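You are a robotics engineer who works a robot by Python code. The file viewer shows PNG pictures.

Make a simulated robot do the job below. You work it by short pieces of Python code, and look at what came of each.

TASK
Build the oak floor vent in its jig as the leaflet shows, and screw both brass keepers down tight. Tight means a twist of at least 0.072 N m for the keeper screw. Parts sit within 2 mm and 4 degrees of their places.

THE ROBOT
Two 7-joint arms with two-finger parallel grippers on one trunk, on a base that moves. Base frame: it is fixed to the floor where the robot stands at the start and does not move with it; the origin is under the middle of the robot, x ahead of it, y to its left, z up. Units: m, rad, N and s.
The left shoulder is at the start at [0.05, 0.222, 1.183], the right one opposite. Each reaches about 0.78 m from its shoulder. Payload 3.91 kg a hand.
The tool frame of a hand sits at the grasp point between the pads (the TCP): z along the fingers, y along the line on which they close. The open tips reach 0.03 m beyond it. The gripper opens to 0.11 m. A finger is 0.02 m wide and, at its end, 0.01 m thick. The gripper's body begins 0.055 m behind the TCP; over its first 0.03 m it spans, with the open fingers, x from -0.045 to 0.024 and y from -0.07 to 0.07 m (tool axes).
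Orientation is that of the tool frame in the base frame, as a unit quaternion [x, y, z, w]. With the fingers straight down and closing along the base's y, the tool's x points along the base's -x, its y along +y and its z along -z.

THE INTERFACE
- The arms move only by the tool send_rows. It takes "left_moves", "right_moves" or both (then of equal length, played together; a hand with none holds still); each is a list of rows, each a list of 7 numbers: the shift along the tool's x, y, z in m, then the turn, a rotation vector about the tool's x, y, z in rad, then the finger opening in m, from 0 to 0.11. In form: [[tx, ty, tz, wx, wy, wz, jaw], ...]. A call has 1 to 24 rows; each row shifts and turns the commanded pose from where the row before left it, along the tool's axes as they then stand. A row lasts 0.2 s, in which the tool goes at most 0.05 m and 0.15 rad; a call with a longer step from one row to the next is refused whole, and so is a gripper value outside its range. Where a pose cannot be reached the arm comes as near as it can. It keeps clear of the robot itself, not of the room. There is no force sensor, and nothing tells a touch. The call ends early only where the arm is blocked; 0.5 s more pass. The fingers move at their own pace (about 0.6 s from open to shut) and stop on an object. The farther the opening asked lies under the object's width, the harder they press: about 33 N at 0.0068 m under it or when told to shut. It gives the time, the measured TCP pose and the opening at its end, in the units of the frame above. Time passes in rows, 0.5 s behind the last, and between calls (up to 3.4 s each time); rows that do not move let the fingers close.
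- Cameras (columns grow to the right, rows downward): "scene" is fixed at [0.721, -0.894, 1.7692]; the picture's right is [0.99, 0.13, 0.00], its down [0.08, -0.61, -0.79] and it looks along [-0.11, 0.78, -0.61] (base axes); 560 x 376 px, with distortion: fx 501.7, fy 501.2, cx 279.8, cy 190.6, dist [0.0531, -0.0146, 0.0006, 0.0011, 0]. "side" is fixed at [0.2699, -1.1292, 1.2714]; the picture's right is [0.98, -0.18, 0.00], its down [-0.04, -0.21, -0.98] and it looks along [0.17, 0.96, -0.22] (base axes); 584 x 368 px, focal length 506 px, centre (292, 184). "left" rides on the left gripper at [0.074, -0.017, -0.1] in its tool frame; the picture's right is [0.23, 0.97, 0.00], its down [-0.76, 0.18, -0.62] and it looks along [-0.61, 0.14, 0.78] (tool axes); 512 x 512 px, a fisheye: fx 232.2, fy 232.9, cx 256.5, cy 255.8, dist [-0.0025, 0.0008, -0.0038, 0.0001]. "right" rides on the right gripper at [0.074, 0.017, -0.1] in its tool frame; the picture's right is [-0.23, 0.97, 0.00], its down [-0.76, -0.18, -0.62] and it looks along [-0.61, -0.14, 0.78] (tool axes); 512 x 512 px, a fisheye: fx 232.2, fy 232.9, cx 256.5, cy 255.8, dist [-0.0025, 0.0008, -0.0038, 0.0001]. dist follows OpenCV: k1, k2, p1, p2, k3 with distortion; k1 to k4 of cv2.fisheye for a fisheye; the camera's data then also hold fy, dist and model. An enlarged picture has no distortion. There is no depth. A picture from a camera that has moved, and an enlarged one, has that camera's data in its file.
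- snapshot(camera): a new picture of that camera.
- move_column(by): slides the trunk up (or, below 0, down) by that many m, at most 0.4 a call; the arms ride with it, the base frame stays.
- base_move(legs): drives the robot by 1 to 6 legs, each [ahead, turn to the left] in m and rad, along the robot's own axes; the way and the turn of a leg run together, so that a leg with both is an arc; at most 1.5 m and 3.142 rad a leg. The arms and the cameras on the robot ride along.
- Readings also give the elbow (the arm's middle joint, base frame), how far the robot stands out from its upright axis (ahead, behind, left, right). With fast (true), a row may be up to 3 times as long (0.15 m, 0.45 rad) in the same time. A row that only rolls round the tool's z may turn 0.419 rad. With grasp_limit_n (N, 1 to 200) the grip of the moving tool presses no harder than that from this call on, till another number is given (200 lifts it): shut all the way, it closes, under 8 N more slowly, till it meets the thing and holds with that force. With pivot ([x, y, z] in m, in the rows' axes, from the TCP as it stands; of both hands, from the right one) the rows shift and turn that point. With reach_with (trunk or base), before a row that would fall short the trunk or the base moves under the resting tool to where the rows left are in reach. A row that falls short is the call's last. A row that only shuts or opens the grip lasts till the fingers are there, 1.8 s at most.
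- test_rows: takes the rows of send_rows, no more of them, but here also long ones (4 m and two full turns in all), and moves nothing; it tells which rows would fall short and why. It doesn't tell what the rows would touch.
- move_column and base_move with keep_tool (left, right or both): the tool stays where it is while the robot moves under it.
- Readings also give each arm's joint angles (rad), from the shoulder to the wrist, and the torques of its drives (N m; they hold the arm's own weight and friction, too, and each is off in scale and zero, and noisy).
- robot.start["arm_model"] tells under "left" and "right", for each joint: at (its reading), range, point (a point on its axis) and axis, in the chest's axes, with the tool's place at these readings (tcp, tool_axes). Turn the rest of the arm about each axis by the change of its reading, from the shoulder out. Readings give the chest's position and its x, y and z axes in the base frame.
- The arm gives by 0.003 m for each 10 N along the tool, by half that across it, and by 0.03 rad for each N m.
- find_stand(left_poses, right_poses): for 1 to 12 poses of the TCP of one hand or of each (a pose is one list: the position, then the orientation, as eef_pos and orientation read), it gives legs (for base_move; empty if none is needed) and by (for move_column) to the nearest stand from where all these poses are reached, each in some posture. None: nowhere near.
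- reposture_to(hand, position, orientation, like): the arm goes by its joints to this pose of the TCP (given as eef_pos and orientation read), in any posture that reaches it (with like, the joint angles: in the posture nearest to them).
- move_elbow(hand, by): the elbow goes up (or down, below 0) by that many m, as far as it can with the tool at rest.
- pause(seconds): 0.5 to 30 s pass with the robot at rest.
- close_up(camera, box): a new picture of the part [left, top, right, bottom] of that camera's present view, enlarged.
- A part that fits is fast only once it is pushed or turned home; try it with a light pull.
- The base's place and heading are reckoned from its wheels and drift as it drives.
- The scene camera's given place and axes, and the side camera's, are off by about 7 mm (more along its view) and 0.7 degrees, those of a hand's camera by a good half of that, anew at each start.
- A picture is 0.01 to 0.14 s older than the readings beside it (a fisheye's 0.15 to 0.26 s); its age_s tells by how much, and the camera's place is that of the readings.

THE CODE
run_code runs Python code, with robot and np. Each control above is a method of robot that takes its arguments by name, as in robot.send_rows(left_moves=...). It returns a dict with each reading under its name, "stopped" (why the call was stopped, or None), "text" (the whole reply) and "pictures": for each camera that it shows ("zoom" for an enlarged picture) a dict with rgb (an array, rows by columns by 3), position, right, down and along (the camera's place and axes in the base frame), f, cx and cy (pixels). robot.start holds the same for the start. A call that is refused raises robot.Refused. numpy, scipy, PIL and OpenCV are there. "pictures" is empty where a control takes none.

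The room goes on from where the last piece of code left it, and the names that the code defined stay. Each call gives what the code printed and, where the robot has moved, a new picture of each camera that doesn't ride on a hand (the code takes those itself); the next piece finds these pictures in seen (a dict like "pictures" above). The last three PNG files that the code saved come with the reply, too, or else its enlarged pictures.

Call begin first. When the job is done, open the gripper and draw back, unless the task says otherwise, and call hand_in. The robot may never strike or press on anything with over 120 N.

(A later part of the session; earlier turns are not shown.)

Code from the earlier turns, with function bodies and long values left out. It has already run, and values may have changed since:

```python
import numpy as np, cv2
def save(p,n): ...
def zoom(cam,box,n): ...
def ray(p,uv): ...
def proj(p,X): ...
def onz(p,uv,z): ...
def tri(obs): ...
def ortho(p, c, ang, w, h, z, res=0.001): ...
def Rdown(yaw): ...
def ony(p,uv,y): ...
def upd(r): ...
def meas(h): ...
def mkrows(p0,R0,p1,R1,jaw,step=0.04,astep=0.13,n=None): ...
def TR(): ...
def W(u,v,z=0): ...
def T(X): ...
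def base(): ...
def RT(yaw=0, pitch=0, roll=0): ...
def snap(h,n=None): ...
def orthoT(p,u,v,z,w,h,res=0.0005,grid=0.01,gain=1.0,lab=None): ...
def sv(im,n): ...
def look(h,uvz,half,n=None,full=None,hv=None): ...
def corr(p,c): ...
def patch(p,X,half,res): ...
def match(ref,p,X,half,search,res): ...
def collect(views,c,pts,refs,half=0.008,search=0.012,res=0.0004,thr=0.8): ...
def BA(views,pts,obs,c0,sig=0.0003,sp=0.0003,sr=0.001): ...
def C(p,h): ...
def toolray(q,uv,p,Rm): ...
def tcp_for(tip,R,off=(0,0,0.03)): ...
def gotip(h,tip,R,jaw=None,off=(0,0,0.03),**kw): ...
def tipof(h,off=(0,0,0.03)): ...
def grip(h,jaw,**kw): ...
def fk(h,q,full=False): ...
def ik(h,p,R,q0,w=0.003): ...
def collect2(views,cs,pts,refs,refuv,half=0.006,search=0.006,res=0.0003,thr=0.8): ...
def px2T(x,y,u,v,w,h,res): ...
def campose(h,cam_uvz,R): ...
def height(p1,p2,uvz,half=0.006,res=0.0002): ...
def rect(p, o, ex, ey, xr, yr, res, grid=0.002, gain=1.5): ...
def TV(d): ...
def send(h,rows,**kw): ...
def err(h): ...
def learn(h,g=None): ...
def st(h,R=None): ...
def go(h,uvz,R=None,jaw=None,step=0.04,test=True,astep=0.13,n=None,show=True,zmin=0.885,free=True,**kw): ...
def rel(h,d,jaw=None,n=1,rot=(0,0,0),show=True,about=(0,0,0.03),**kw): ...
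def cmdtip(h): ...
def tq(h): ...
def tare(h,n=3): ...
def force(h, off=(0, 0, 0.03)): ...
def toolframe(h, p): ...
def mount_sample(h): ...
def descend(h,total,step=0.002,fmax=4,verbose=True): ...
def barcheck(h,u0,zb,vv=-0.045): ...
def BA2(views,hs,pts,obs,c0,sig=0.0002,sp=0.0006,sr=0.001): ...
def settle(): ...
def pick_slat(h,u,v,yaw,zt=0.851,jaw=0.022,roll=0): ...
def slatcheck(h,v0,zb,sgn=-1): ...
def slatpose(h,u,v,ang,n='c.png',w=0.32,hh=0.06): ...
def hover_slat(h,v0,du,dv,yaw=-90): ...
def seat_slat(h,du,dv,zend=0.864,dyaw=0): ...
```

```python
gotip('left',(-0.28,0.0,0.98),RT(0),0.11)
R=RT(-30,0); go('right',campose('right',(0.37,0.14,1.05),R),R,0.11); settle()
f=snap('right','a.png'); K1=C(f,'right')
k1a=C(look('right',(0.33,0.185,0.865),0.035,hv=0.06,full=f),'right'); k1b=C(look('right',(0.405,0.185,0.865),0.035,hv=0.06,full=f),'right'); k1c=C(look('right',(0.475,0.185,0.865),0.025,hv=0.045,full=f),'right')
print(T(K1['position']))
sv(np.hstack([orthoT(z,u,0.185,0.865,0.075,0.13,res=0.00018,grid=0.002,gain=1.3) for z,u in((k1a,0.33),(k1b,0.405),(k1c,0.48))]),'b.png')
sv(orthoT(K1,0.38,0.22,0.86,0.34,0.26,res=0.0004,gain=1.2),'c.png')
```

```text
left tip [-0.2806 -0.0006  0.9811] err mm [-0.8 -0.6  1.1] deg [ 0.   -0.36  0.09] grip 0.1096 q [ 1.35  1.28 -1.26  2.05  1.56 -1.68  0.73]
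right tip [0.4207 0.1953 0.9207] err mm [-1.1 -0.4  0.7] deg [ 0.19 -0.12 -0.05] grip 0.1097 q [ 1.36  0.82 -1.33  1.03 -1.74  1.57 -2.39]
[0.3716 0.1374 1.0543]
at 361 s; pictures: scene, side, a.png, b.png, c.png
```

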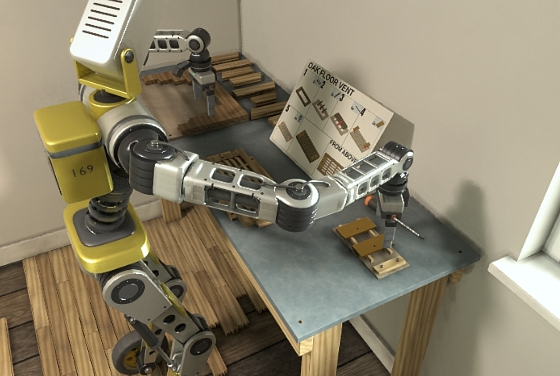

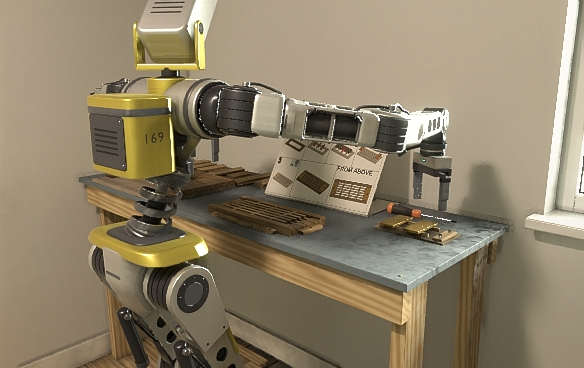

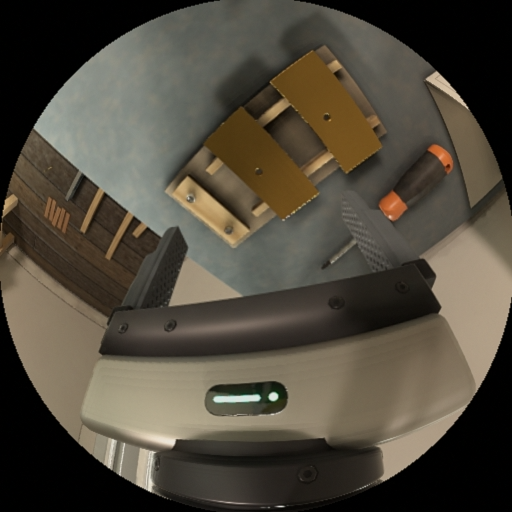

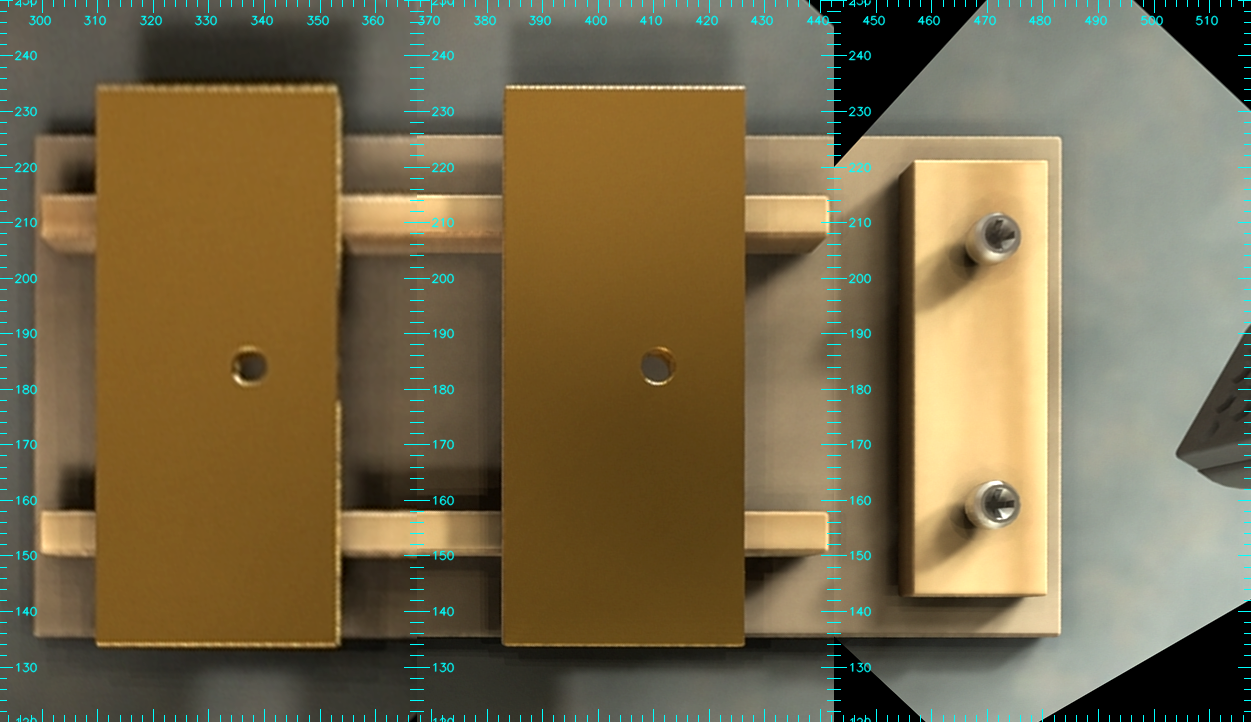

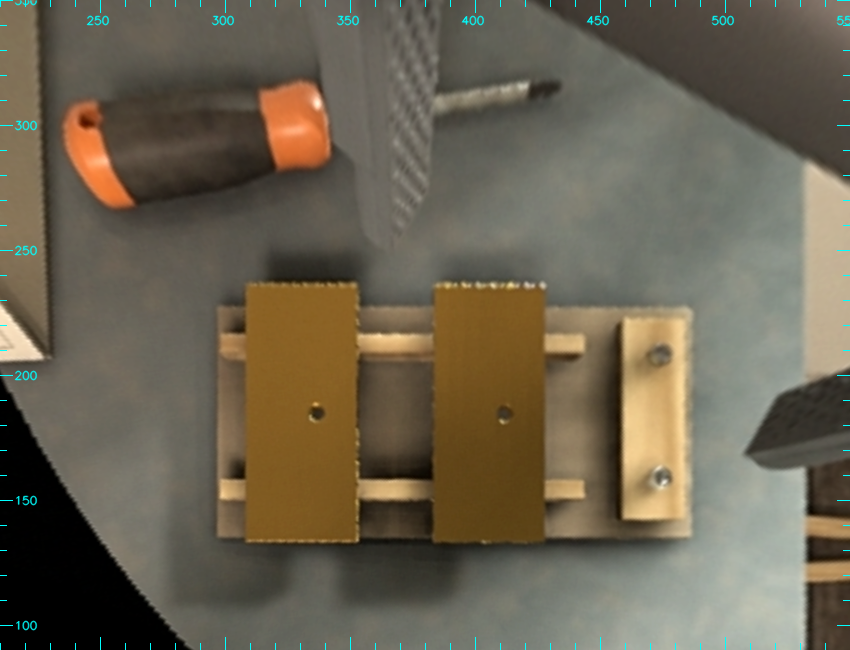

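```python
gotip('right',(0.40,0.17,0.93),RT(-105),0.11,show=False)
gotip('right',(0.405,0.184,0.92),RT(-180),0.11); settle()
f=snap('right','a.png'); K2=C(f,'right')
k2a=C(look('right',(0.33,0.185,0.865),0.035,hv=0.06,full=f),'right'); k2b=C(look('right',(0.405,0.185,0.865),0.035,hv=0.06,full=f),'right'); k2c=C(look('right',(0.475,0.185,0.865),0.025,hv=0.045,full=f),'right')
print(T(K2['position']))
sv(np.hstack([orthoT(z,u,0.185,0.865,0.075,0.13,res=0.00018,grid=0.002,gain=1.3) for z,u in((k2a,0.33),(k2b,0.405),(k2c,0.48))]),'b.png')
zoom('side',[425,222,455,242],'c.png')
```

```text
right tip [0.4054 0.1845 0.9214] err mm [0.5 0.6 1.4] deg [-0.18  0.18 -0.17] grip 0.1097 q [ 1.29  0.83 -1.23  1.13 -1.79  1.61  0.3 ]
[0.4194 0.2592 1.0534]
at 367 s; pictures: scene, side, a.png, b.png, c.png
```

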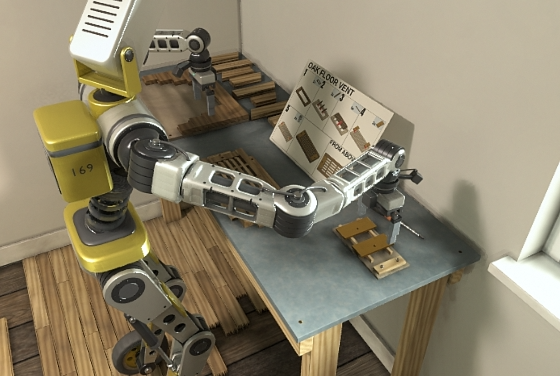

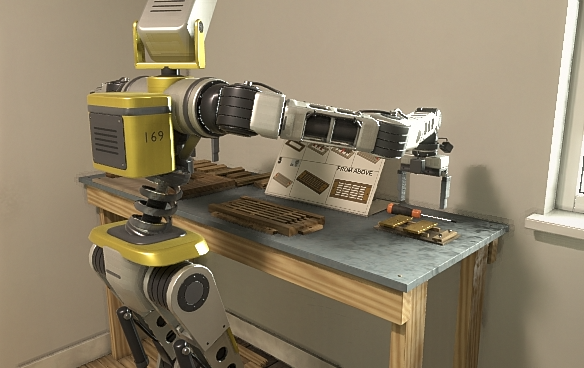

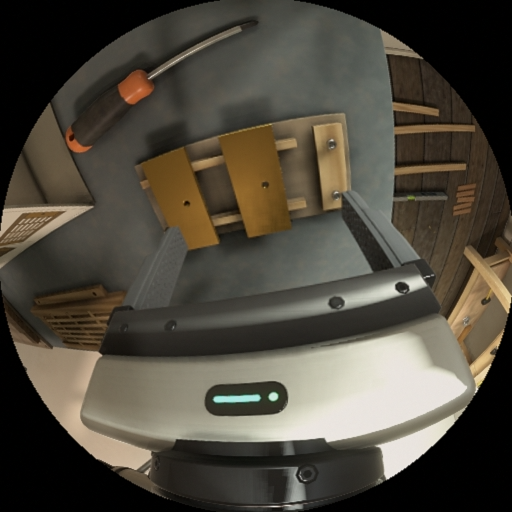

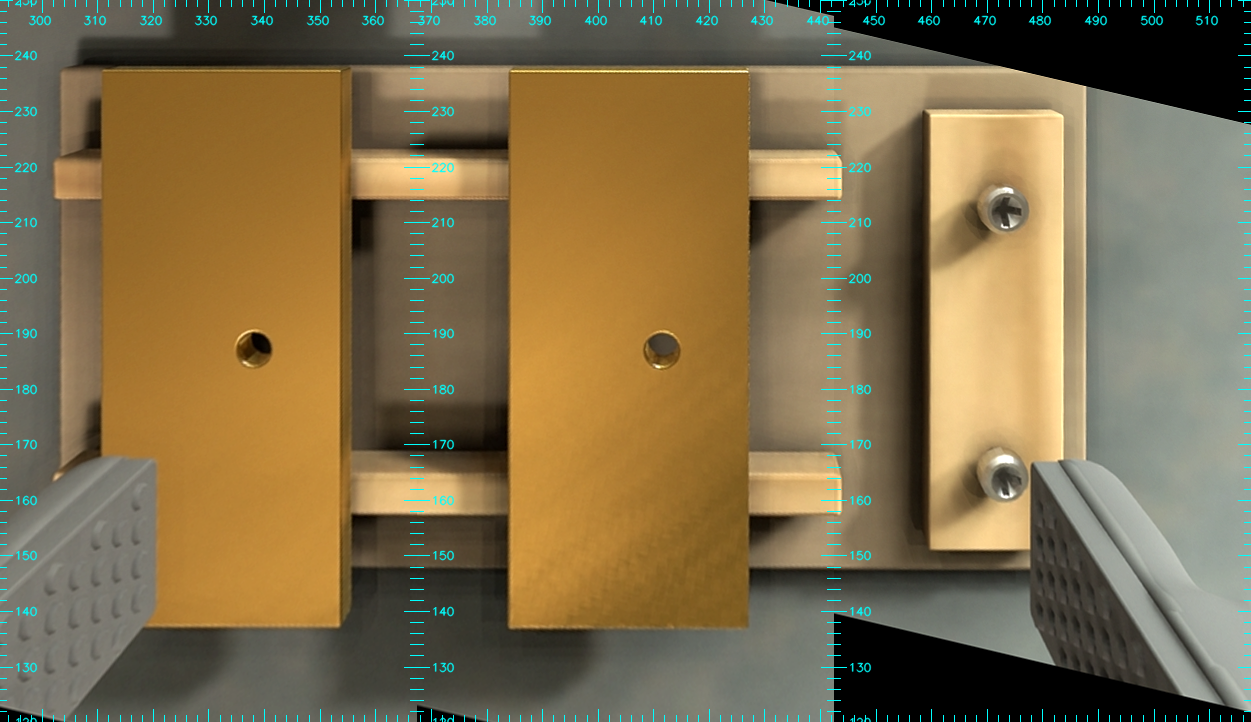

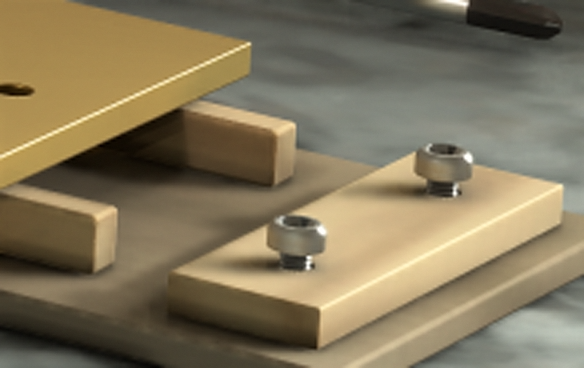

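```python
def touch(h,maxd=0.012,step=0.001,thr=3.0):
    # go down till about thr N; returns the commanded tip z of first contact
    rel(h,(0,0,-0.0005),show=False); tare(h,2); base_=[]; log=[]
    for i in range(int(maxd/step)):
        rel(h,(0,0,-step),show=False); F=force(h)[2]; log.append((round(cmdtip(h)[2],4),round(F,1)))
        b=np.median(base_) if len(base_)>1 else 0.5
        if F-b>thr:
            print(log); return cmdtip(h)[2]+(F-b)/2200
        base_.append(F)
    print(log); return None
gotip('right',(0.4053,0.1854,0.89),RT(-180),0.022,show=False)
gotip('right',(0.4053,0.1854,0.8675),RT(-180),0.022,zmin=0.86)
zk=touch('right'); print(zk)
rel('right',(0,0,0.008),n=2,show=False); grip('right',0.056)
```

```text
right tip [0.4064 0.1853 0.8666] err mm [ 1.  -0.1 -0.9] deg [ 0.07 -0.14 -0.02] grip 0.0221 q [ 1.2   0.8  -1.25  1.08 -1.82  1.5   0.27]
[(np.float64(0.8659), np.float64(0.8)), (np.float64(0.8649), np.float64(0.7)), (np.float64(0.8639), np.float64(1.2)), (np.float64(0.8629), np.float64(1.2)), (np.float64(0.8619), np.float64(0.4)), (np.float64(0.8609), np.float64(1.1)), (np.float64(0.8599), np.float64(3.2)), (np.float64(0.8589), np.float64(4.9))]
0.860614392324459
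right grip 0.0558 tip [0.4049 0.1851 0.8676]
at 374 s; pictures: scene, side
```

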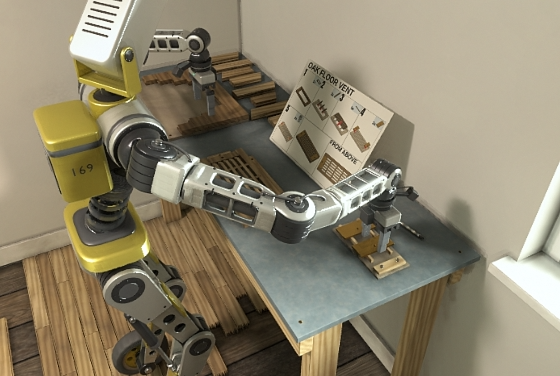

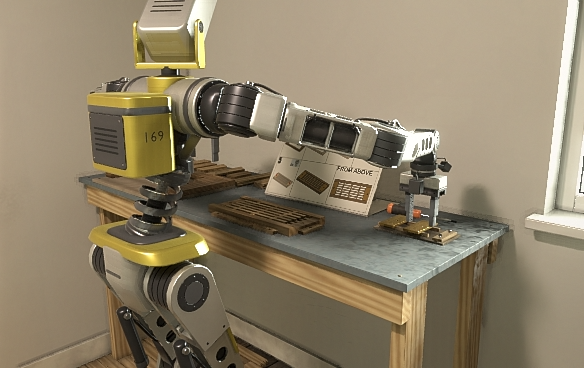

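```python
rel('right',(0,0,0.8573-cmdtip('right')[2]),n=3,show=False); tare('right',2)
grip('right',0.0)
rel('right',(0,0,0.012),n=3,show=False); print(force('right')); settle()
zoom('side',[385,195,455,245],'b.png')
f=snap('right','a.png')
```

```text
right grip 0.0437 tip [0.4056 0.1851 0.858 ]
[-0.085   0.5086 -3.0389]
at 378 s; pictures: scene, side, b.png, a.png
```

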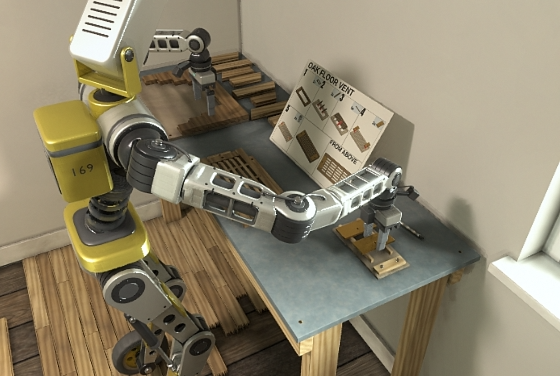

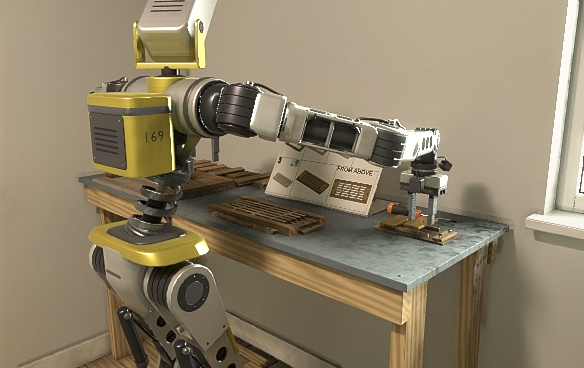

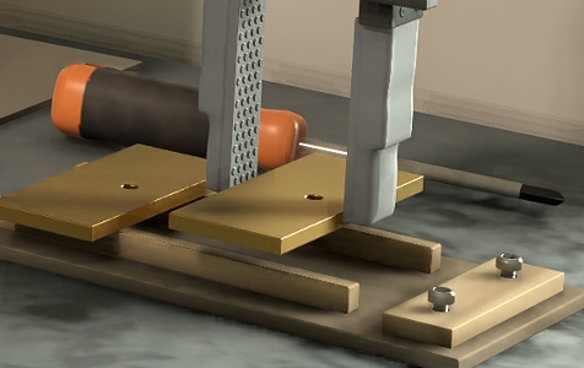

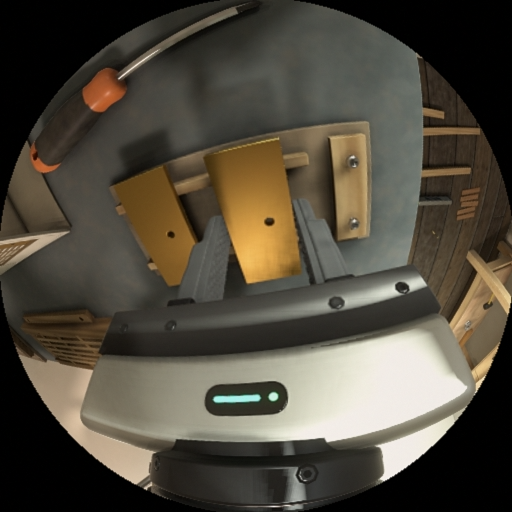

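```python
rel('right',(0,0,0.035),n=3,show=False)
gotip('right',(0.30,0.04,0.905),RT(-180),step=0.025,show=False)
gotip('right',(0.149,0.0,0.90),RT(-180),step=0.025,show=False)
gotip('right',(0.149,0.0,0.885),RT(-180),step=0.01,zmin=0.87,show=False)
gotip('right',(0.149,0.0,0.8675),RT(-180),step=0.01,zmin=0.86); settle()
def keepcheck(h,u0,side,ztop):
    f=snap(h,'a.png')
    za=C(look(h,(u0,side*0.05,0.865),0.03,hv=0.015,full=f),h); zb=C(look(h,(u0,0,0.865),0.03,hv=0.02,full=f),h); zc=C(look(h,(u0,-side*0.05,0.865),0.03,hv=0.015,full=f),h)
    print(T(za['position']),za['f'],zb['f'],zc['f'])
    cols=[]
    for zz in (0.862,ztop):
        l=[orthoT(z,u0,v,zz,0.06,0.03,res=0.0001,grid=0.001,gain=1.4) for z,v in((za,side*0.05),(zb,0),(zc,-side*0.05))]
        cols.append(np.vstack(l if side>0 else l[::-1]))
    sv(np.hstack(cols),'c.png')
print(cmdtip('right')); keepcheck('right',0.149,1,0.870)
```

```text
right tip [0.1492 0.0006 0.87  ] err mm [0.1 0.6 2.5] deg [ 0.07 -0.14 -0.17] grip 0.0437 q [ 1.12  0.65 -1.39  2.02 -1.94  1.63  1.35]
[0.149  0.0001 0.8678]
[0.1648 0.0743 1.0019] 866.5 1106.4 1419.8
at 385 s; pictures: scene, side, a.png, c.png
```

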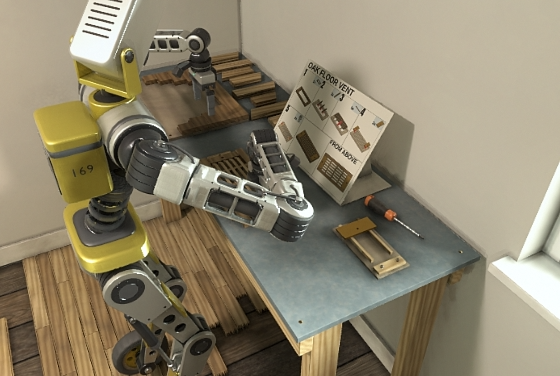

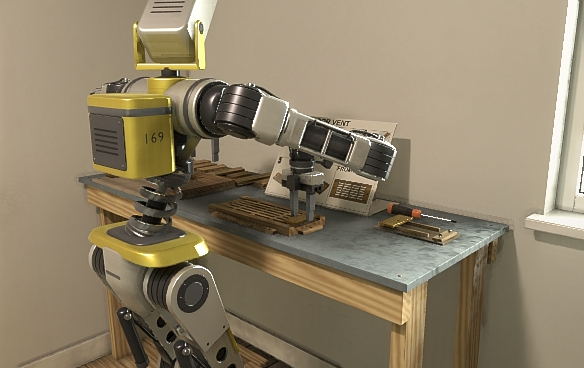

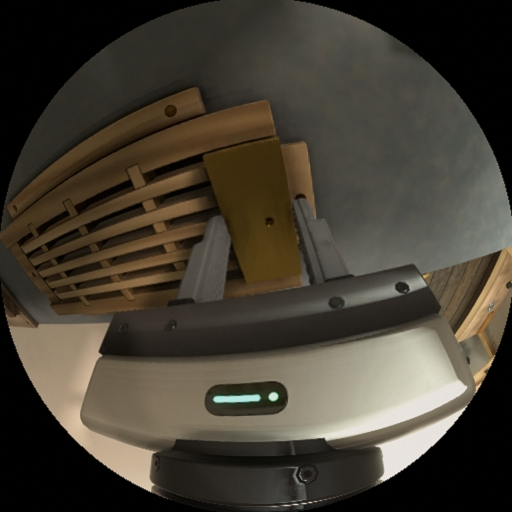

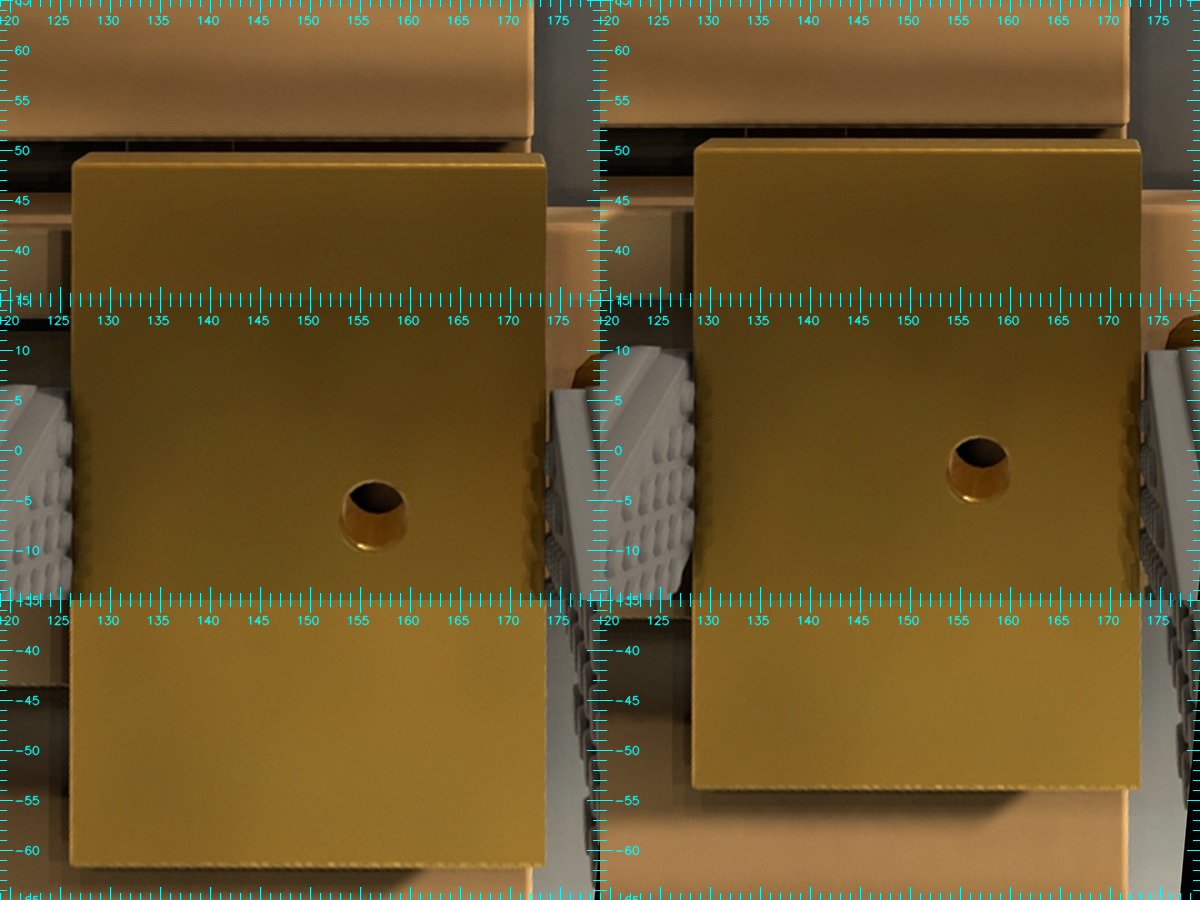

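```python
rel('right',(-0.0002,-0.00015,0),show=False)
zc_=touch('right',maxd=0.009,thr=2.5); print(zc_)
settle(); keepcheck('right',0.149,1,0.8655)
```

```text
[(np.float64(0.8663), np.float64(1.0)), (np.float64(0.8653), np.float64(0.7)), (np.float64(0.8643), np.float64(1.4)), (np.float64(0.8633), np.float64(0.6)), (np.float64(0.8623), np.float64(2.0)), (np.float64(0.8613), np.float64(4.6))]
0.8629478902888237
[0.1634 0.0741 0.9969] 836.9 1076.2 1378.8
at 389 s; pictures: scene, side, a.png, c.png
```

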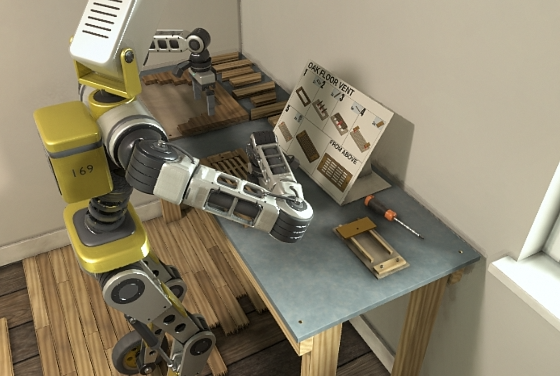

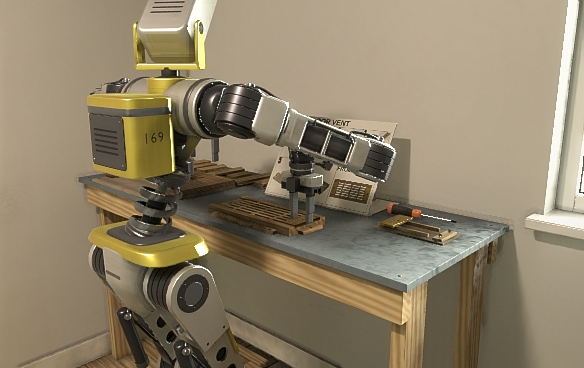

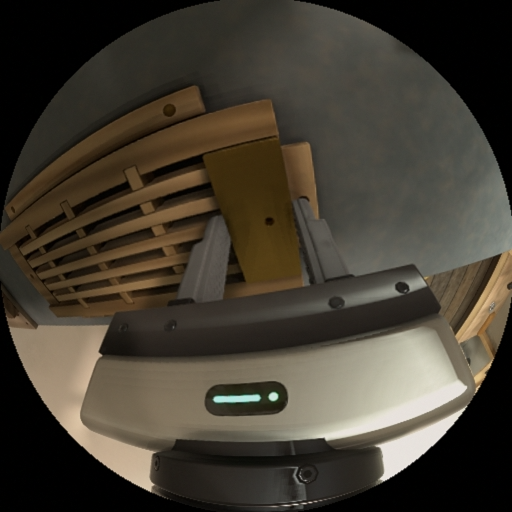

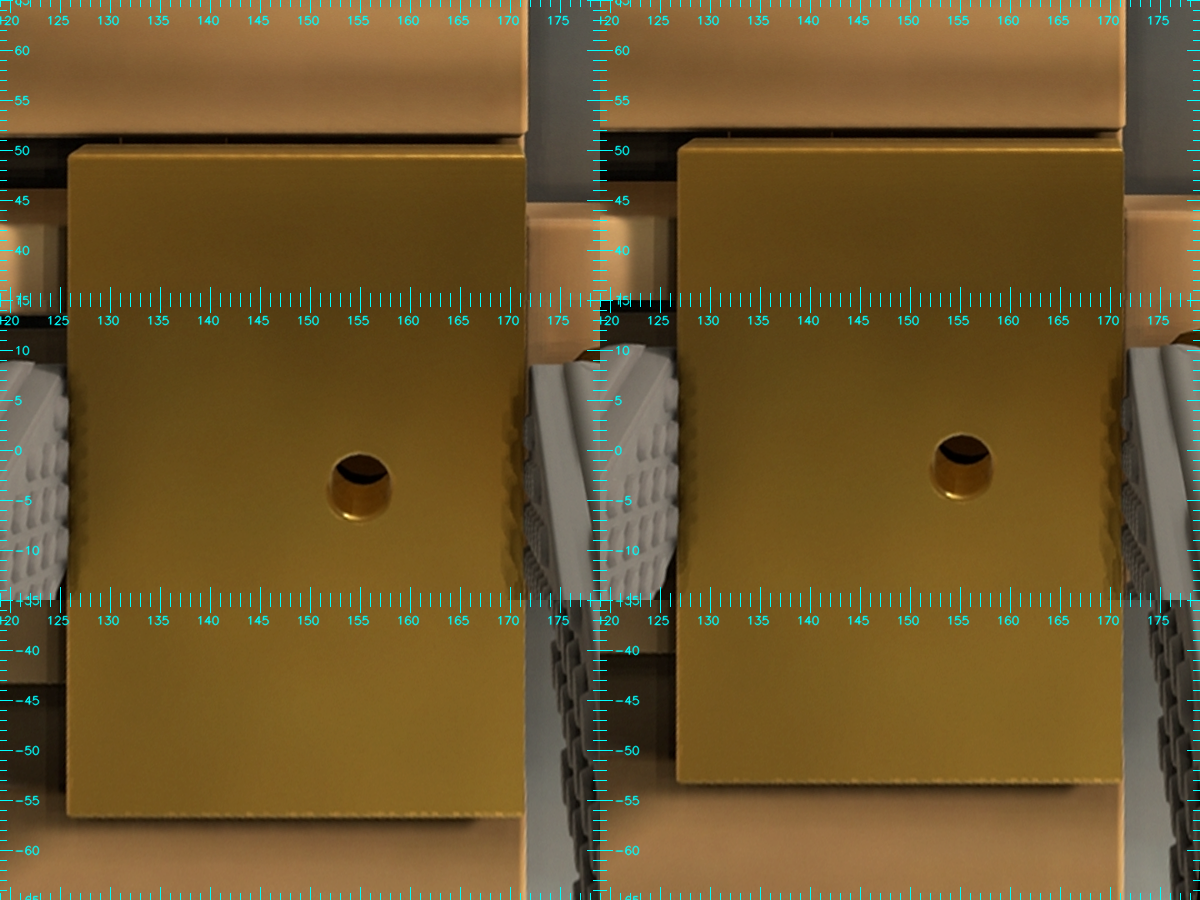

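```python
rel('right',(0,0,0.0014),show=False); grip('right',0.054)
rel('right',(0,0,0.04),n=3,show=False)
def camover(h,u,v,z,R,jaw=None,**kw):
    # put the true camera at (u,v,z)
    off={'left':np.array([0.0735,-0.0195,-0.0975]),'right':np.array([0.0746,0.0143,-0.1030])}[h]
    return go(h,np.array([u,v,z])-TR().inv().apply(R.apply(off)),R,jaw,**kw)
camover('right',0.155,0.0,1.02,RT(-120),0.06,zmin=0.88); settle()
f=snap('right','a.png'); z=C(look('right',(0.155,0,0.862),0.015,full=f),'right'); z2=C(look('right',(0.148,0,0.862),0.03,hv=0.06,full=f),'right'); print(T(z['position']),z['f'])
sv(orthoT(z,0.155,0,0.862,0.024,0.024,res=0.00004,grid=0.001,gain=1.6),'b.png')
sv(orthoT(z2,0.148,0,0.862,0.08,0.13,res=0.00016,grid=0.002,gain=1.4),'c.png')
```

```text
right grip 0.0541 tip [ 0.1488 -0.0002  0.8639]
right tip [ 0.2126 -0.0507  0.8882] err mm [ 0.2 -1.1  1.2] deg [0.09 0.14 0.2 ] grip 0.0596 q [ 1.16  0.93 -1.43  2.3  -1.88  1.58  0.32]
[ 0.1548 -0.0006  1.0196] 1074.9
at 394 s; pictures: scene, side, a.png, b.png, c.png
```

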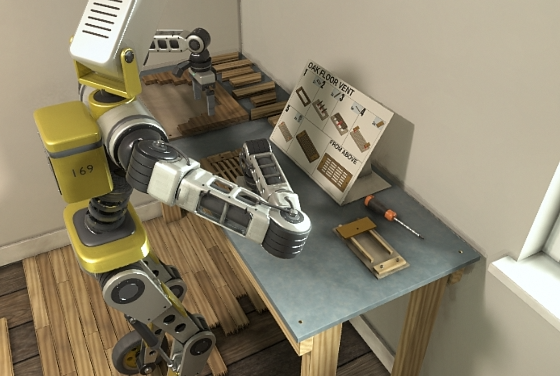

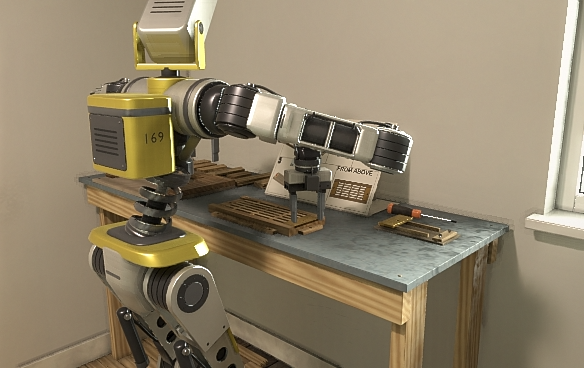

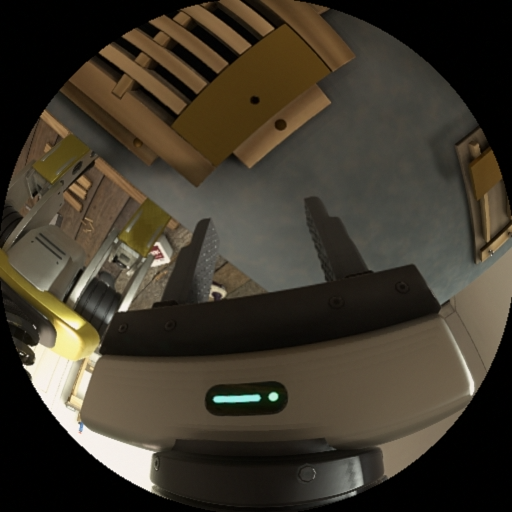

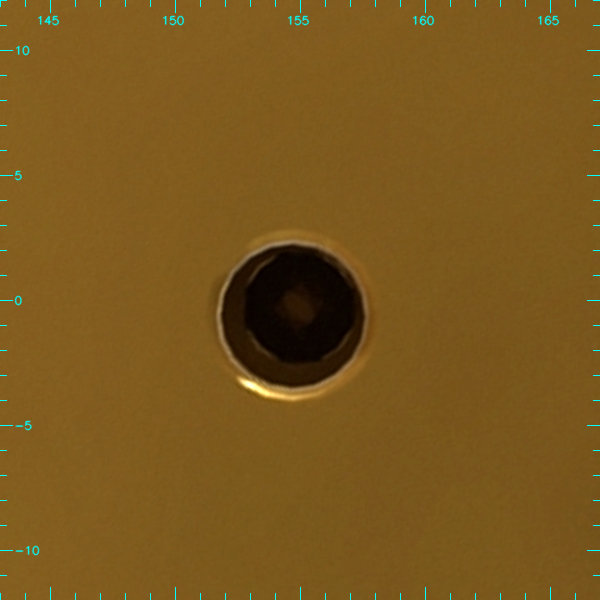

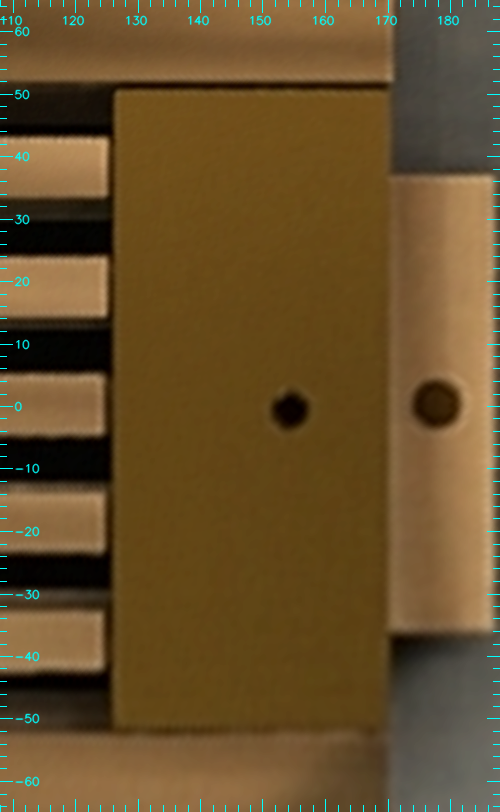

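```python
gotip('right',(0.30,0.08,0.92),RT(-160),0.056,show=False)
gotip('right',(0.3303,0.1854,0.90),RT(-180),0.056,show=False)
gotip('right',(0.3303,0.1854,0.872),RT(-180),0.056,zmin=0.86); settle()
f=snap('right'); z=C(look('right',(0.33,0.2,0.861),0.03,hv=0.05,full=f),'right')
sv(orthoT(z,0.33,0.195,0.8605,0.07,0.1,res=0.00015,grid=0.002,gain=1.3),'a.png')
```

```text
right tip [0.3294 0.1848 0.8733] err mm [-1.  -0.5  1.3] deg [-0.03 -0.11  0.09] grip 0.0559 q [ 1.25  0.72 -1.32  1.19 -1.8   1.51  0.47]
at 398 s; pictures: scene, side, a.png
```

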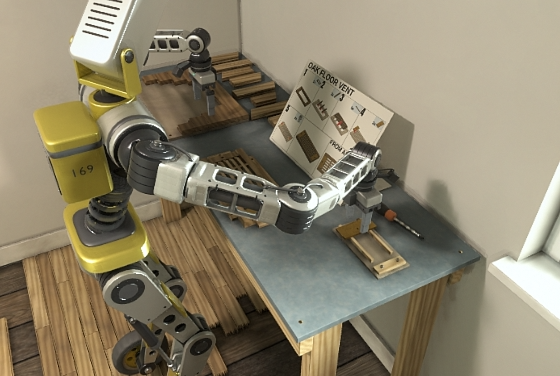

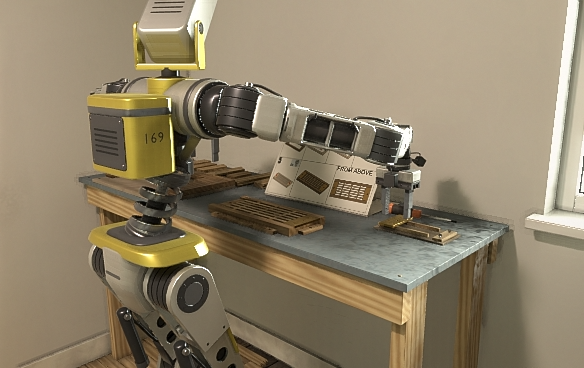

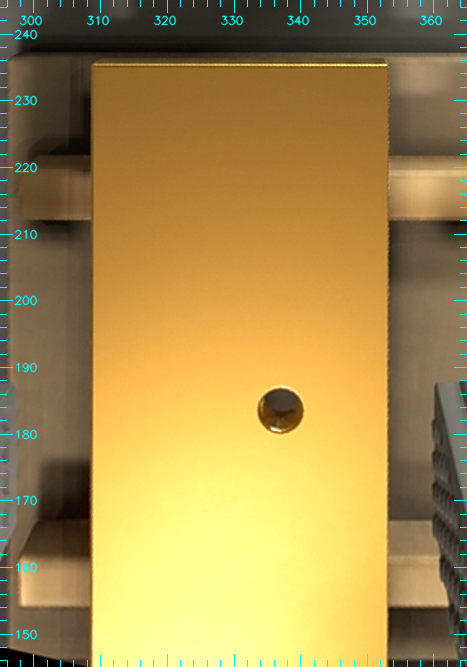

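```python
rel('right',(0.0003,-0.0005,0.8573-cmdtip('right')[2]),n=4,show=False); tare('right',2)
grip('right',0.0)
rel('right',(0,0,0.012),n=3,show=False); print(force('right'))
rel('right',(0,0,0.035),n=3,show=False)
gotip('right',(0.25,0.04,0.905),RT(-130),step=0.025,astep=0.1,show=False)
gotip('right',(0.05,0.0,0.905),RT(-50),step=0.025,astep=0.1,show=False)
gotip('right',(-0.148,0.0,0.90),RT(0),step=0.025,astep=0.1)
gotip('right',(-0.148,0.0,0.885),RT(0),step=0.01,zmin=0.87,show=False)
gotip('right',(-0.148,0.0,0.8675),RT(0),step=0.01,zmin=0.86); settle()
print(cmdtip('right')); keepcheck('right',-0.148,-1,0.871)
```

```text
right grip 0.044 tip [0.3302 0.1855 0.8581]
[ 0.02    0.0892 -2.501 ]
right tip [-0.1473  0.0003  0.8995] err mm [ 0.7  0.4 -0.5] deg [-0.11  0.03 -0.17] grip 0.044 q [ 1.38 -0.37 -1.58  1.07 -1.76  1.54 -1.67]
right tip [-0.1475  0.0015  0.8675] err mm [ 0.5  1.5 -0. ] deg [-0.03 -0.11 -0.27] grip 0.044 q [ 1.32 -0.38 -1.63  1.02 -1.78  1.48 -1.69]
[-0.1479  0.0002  0.8675]
[-0.164  -0.0724  1.0005] 854.3 1081.3 1402.2
at 413 s; pictures: scene, side, a.png, c.png
```

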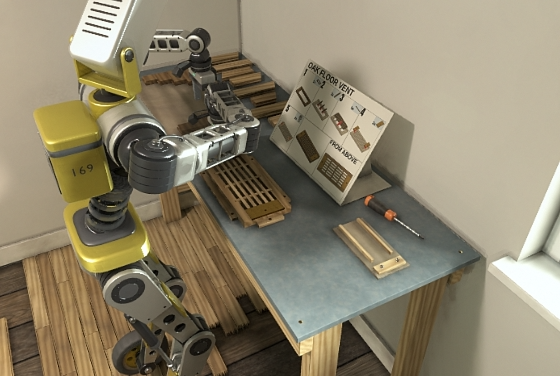

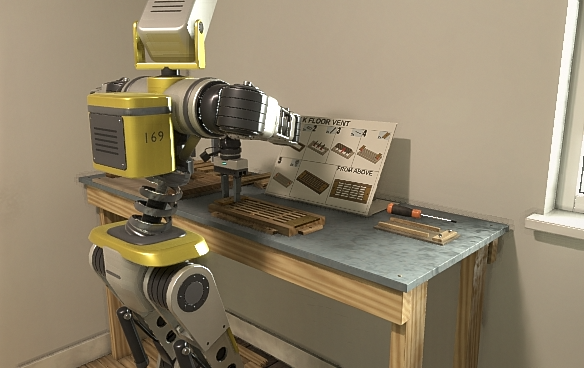

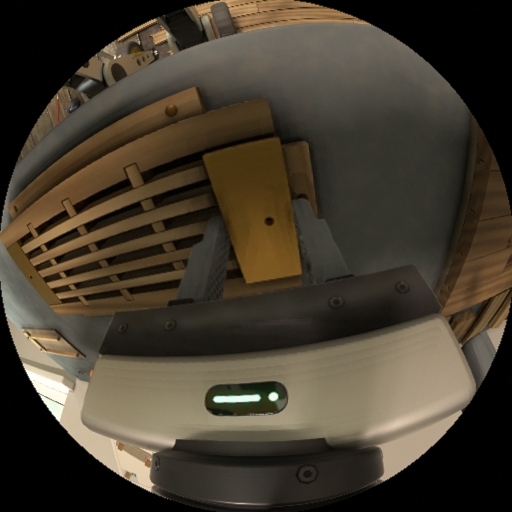

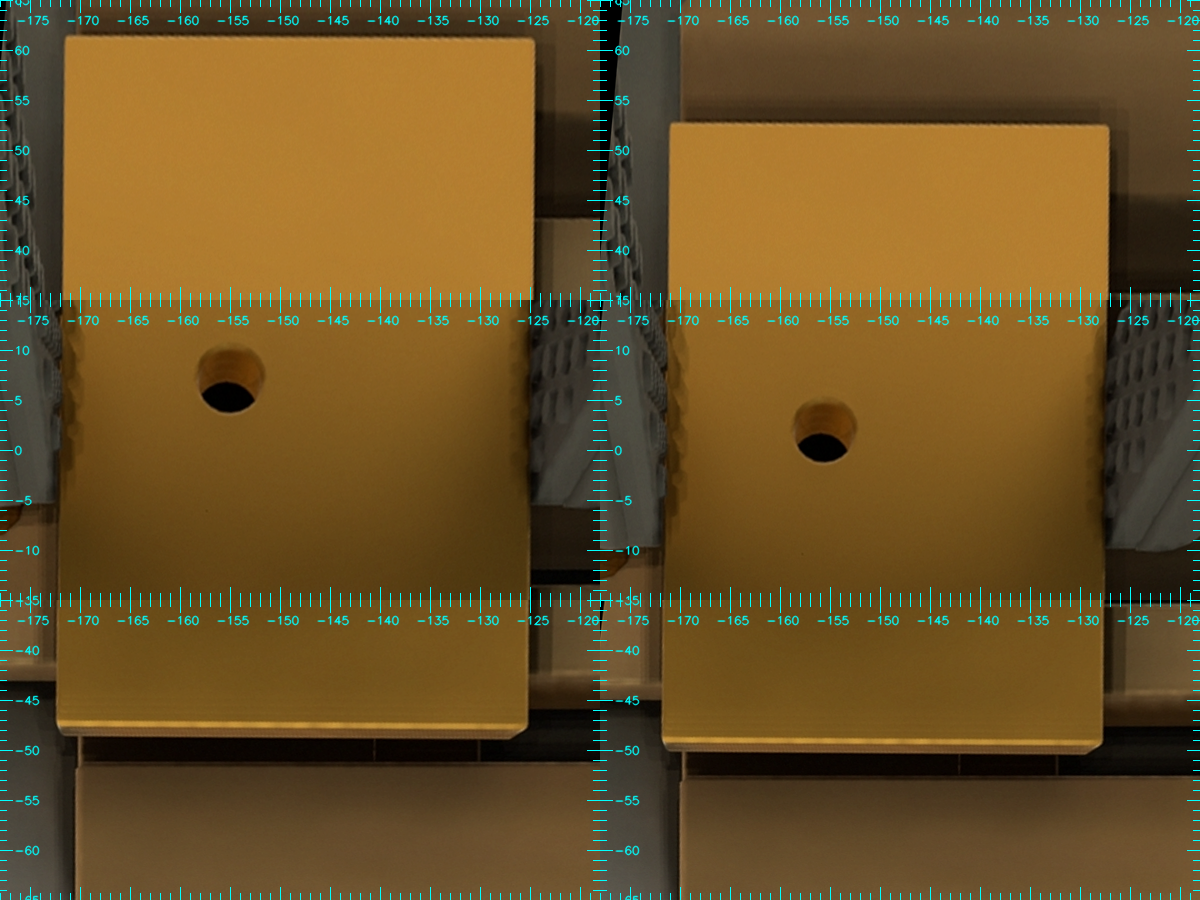

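```python
rel('right',(0.0005,-0.00135,0),rot=(0,0,0.45),show=False)
zc_=touch('right',maxd=0.009,thr=2.5); print(zc_)
settle(); keepcheck('right',-0.148,-1,0.8665)
```

```text
[(np.float64(0.866), np.float64(0.9)), (np.float64(0.865), np.float64(1.1)), (np.float64(0.864), np.float64(1.2)), (np.float64(0.863), np.float64(1.4)), (np.float64(0.862), np.float64(5.2))]
0.8638348158949617
[-0.1618 -0.0743  0.9958] 830.0 1076.2 1378.8
at 417 s; pictures: scene, side, a.png, c.png
```

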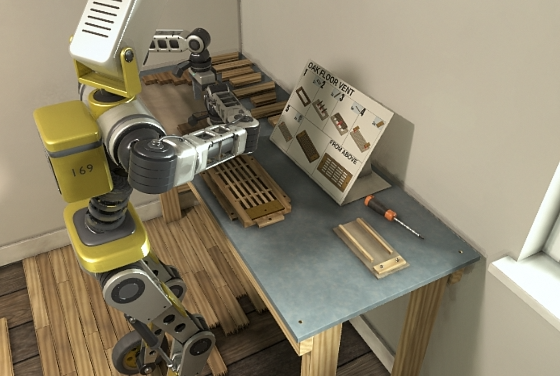

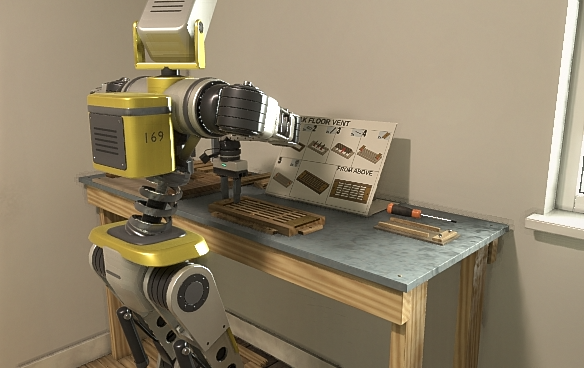

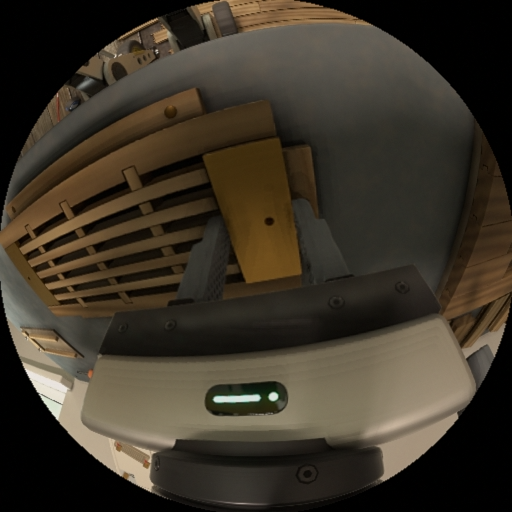

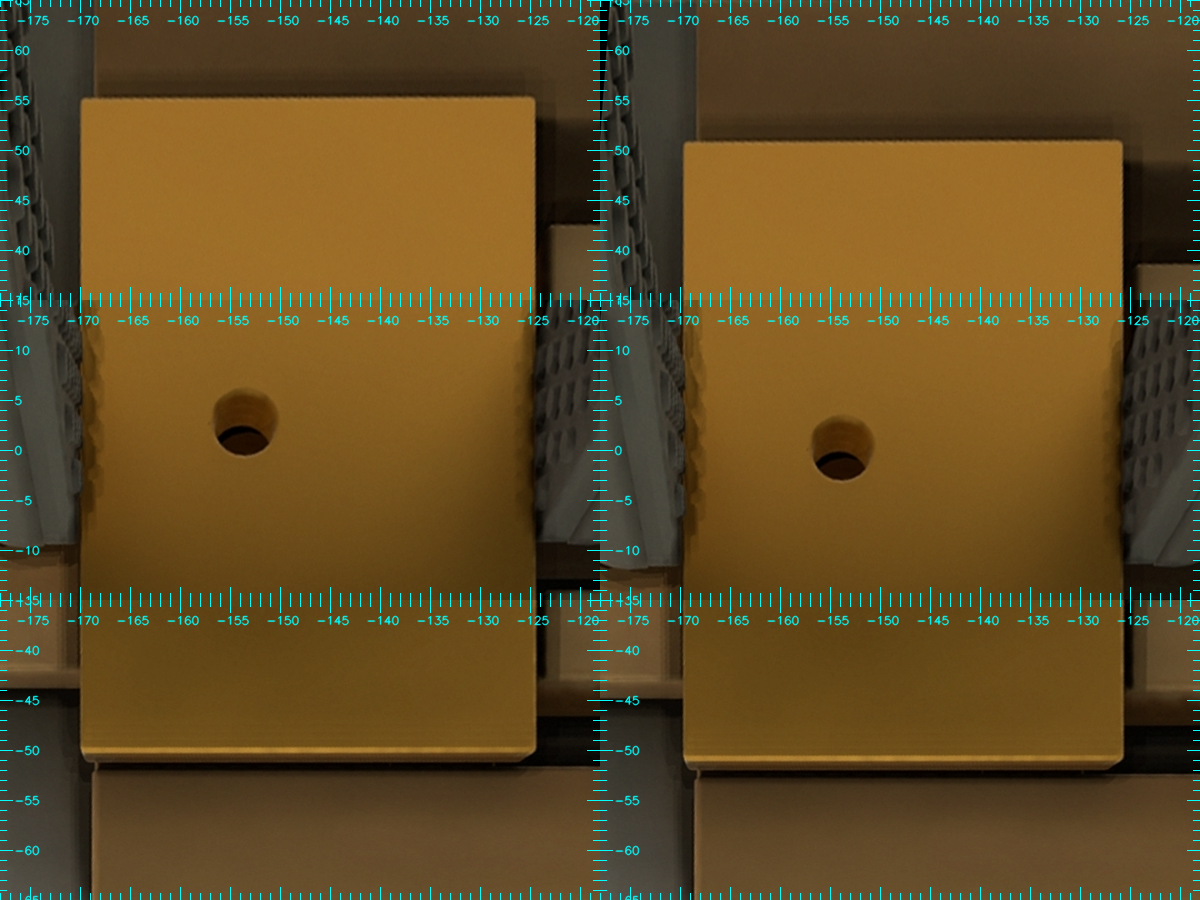

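```python
rel('right',(0,0,0.002),show=False); rel('right',(0.001,0.0004,0),show=False); settle(); keepcheck('right',-0.148,-1,0.8668)
```

```text
[-0.1601 -0.0735  0.9959] 836.9 1074.9 1378.8
at 418 s; pictures: scene, side, a.png, c.png
```

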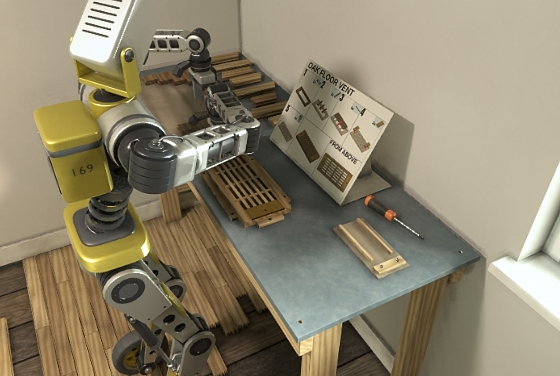

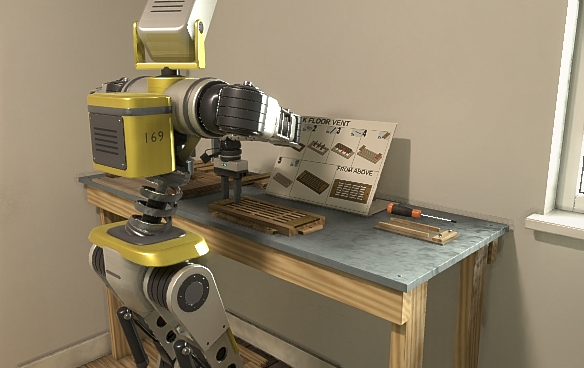

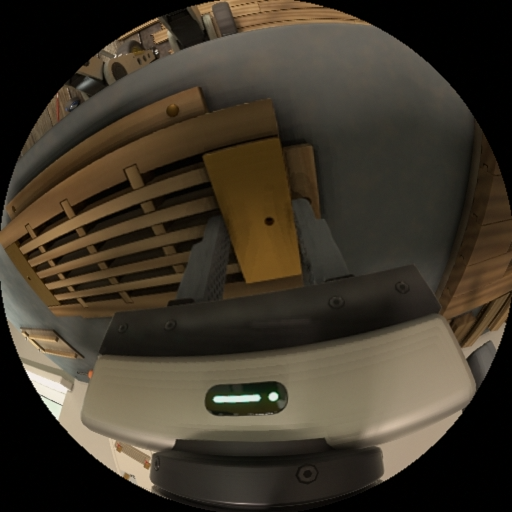

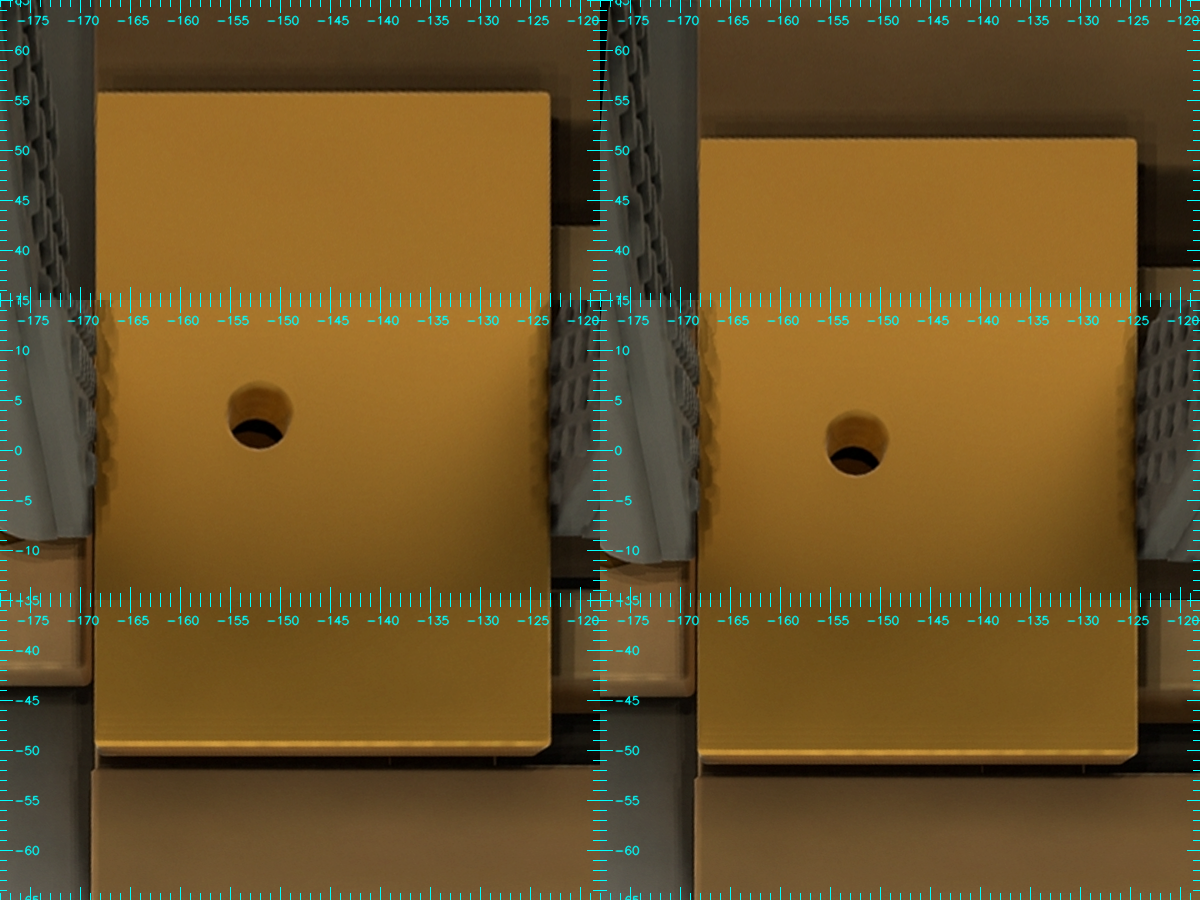

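```python
rel('right',(-0.00035,-0.0002,-0.0005),show=False); grip('right',0.054)
rel('right',(0,0,0.04),n=3,show=False)
camover('right',-0.154,0.0,1.02,RT(-90),0.06,zmin=0.88); settle()
f=snap('right','a.png'); z=C(look('right',(-0.154,0,0.862),0.015,full=f),'right'); z2=C(look('right',(-0.148,0,0.862),0.03,hv=0.06,full=f),'right'); print(T(z['position']),z['f'])
sv(orthoT(z,-0.154,0,0.862,0.024,0.024,res=0.00004,grid=0.001,gain=1.6),'b.png')
sv(orthoT(z2,-0.148,0,0.862,0.08,0.13,res=0.00016,grid=0.002,gain=1.4),'c.png')
```

```text
right grip 0.0538 tip [-0.1464 -0.0004  0.864 ]
right tip [-0.0802 -0.0133  0.8863] err mm [-0.9  1.  -0.7] deg [-0.1  -0.31 -0.32] grip 0.0598 q [ 1.27 -0.12 -1.53  1.44 -1.87  1.61  0.01]
[-0.1541  0.0008  1.0195] 1256.6
at 424 s; pictures: scene, side, a.png, b.png, c.png
```

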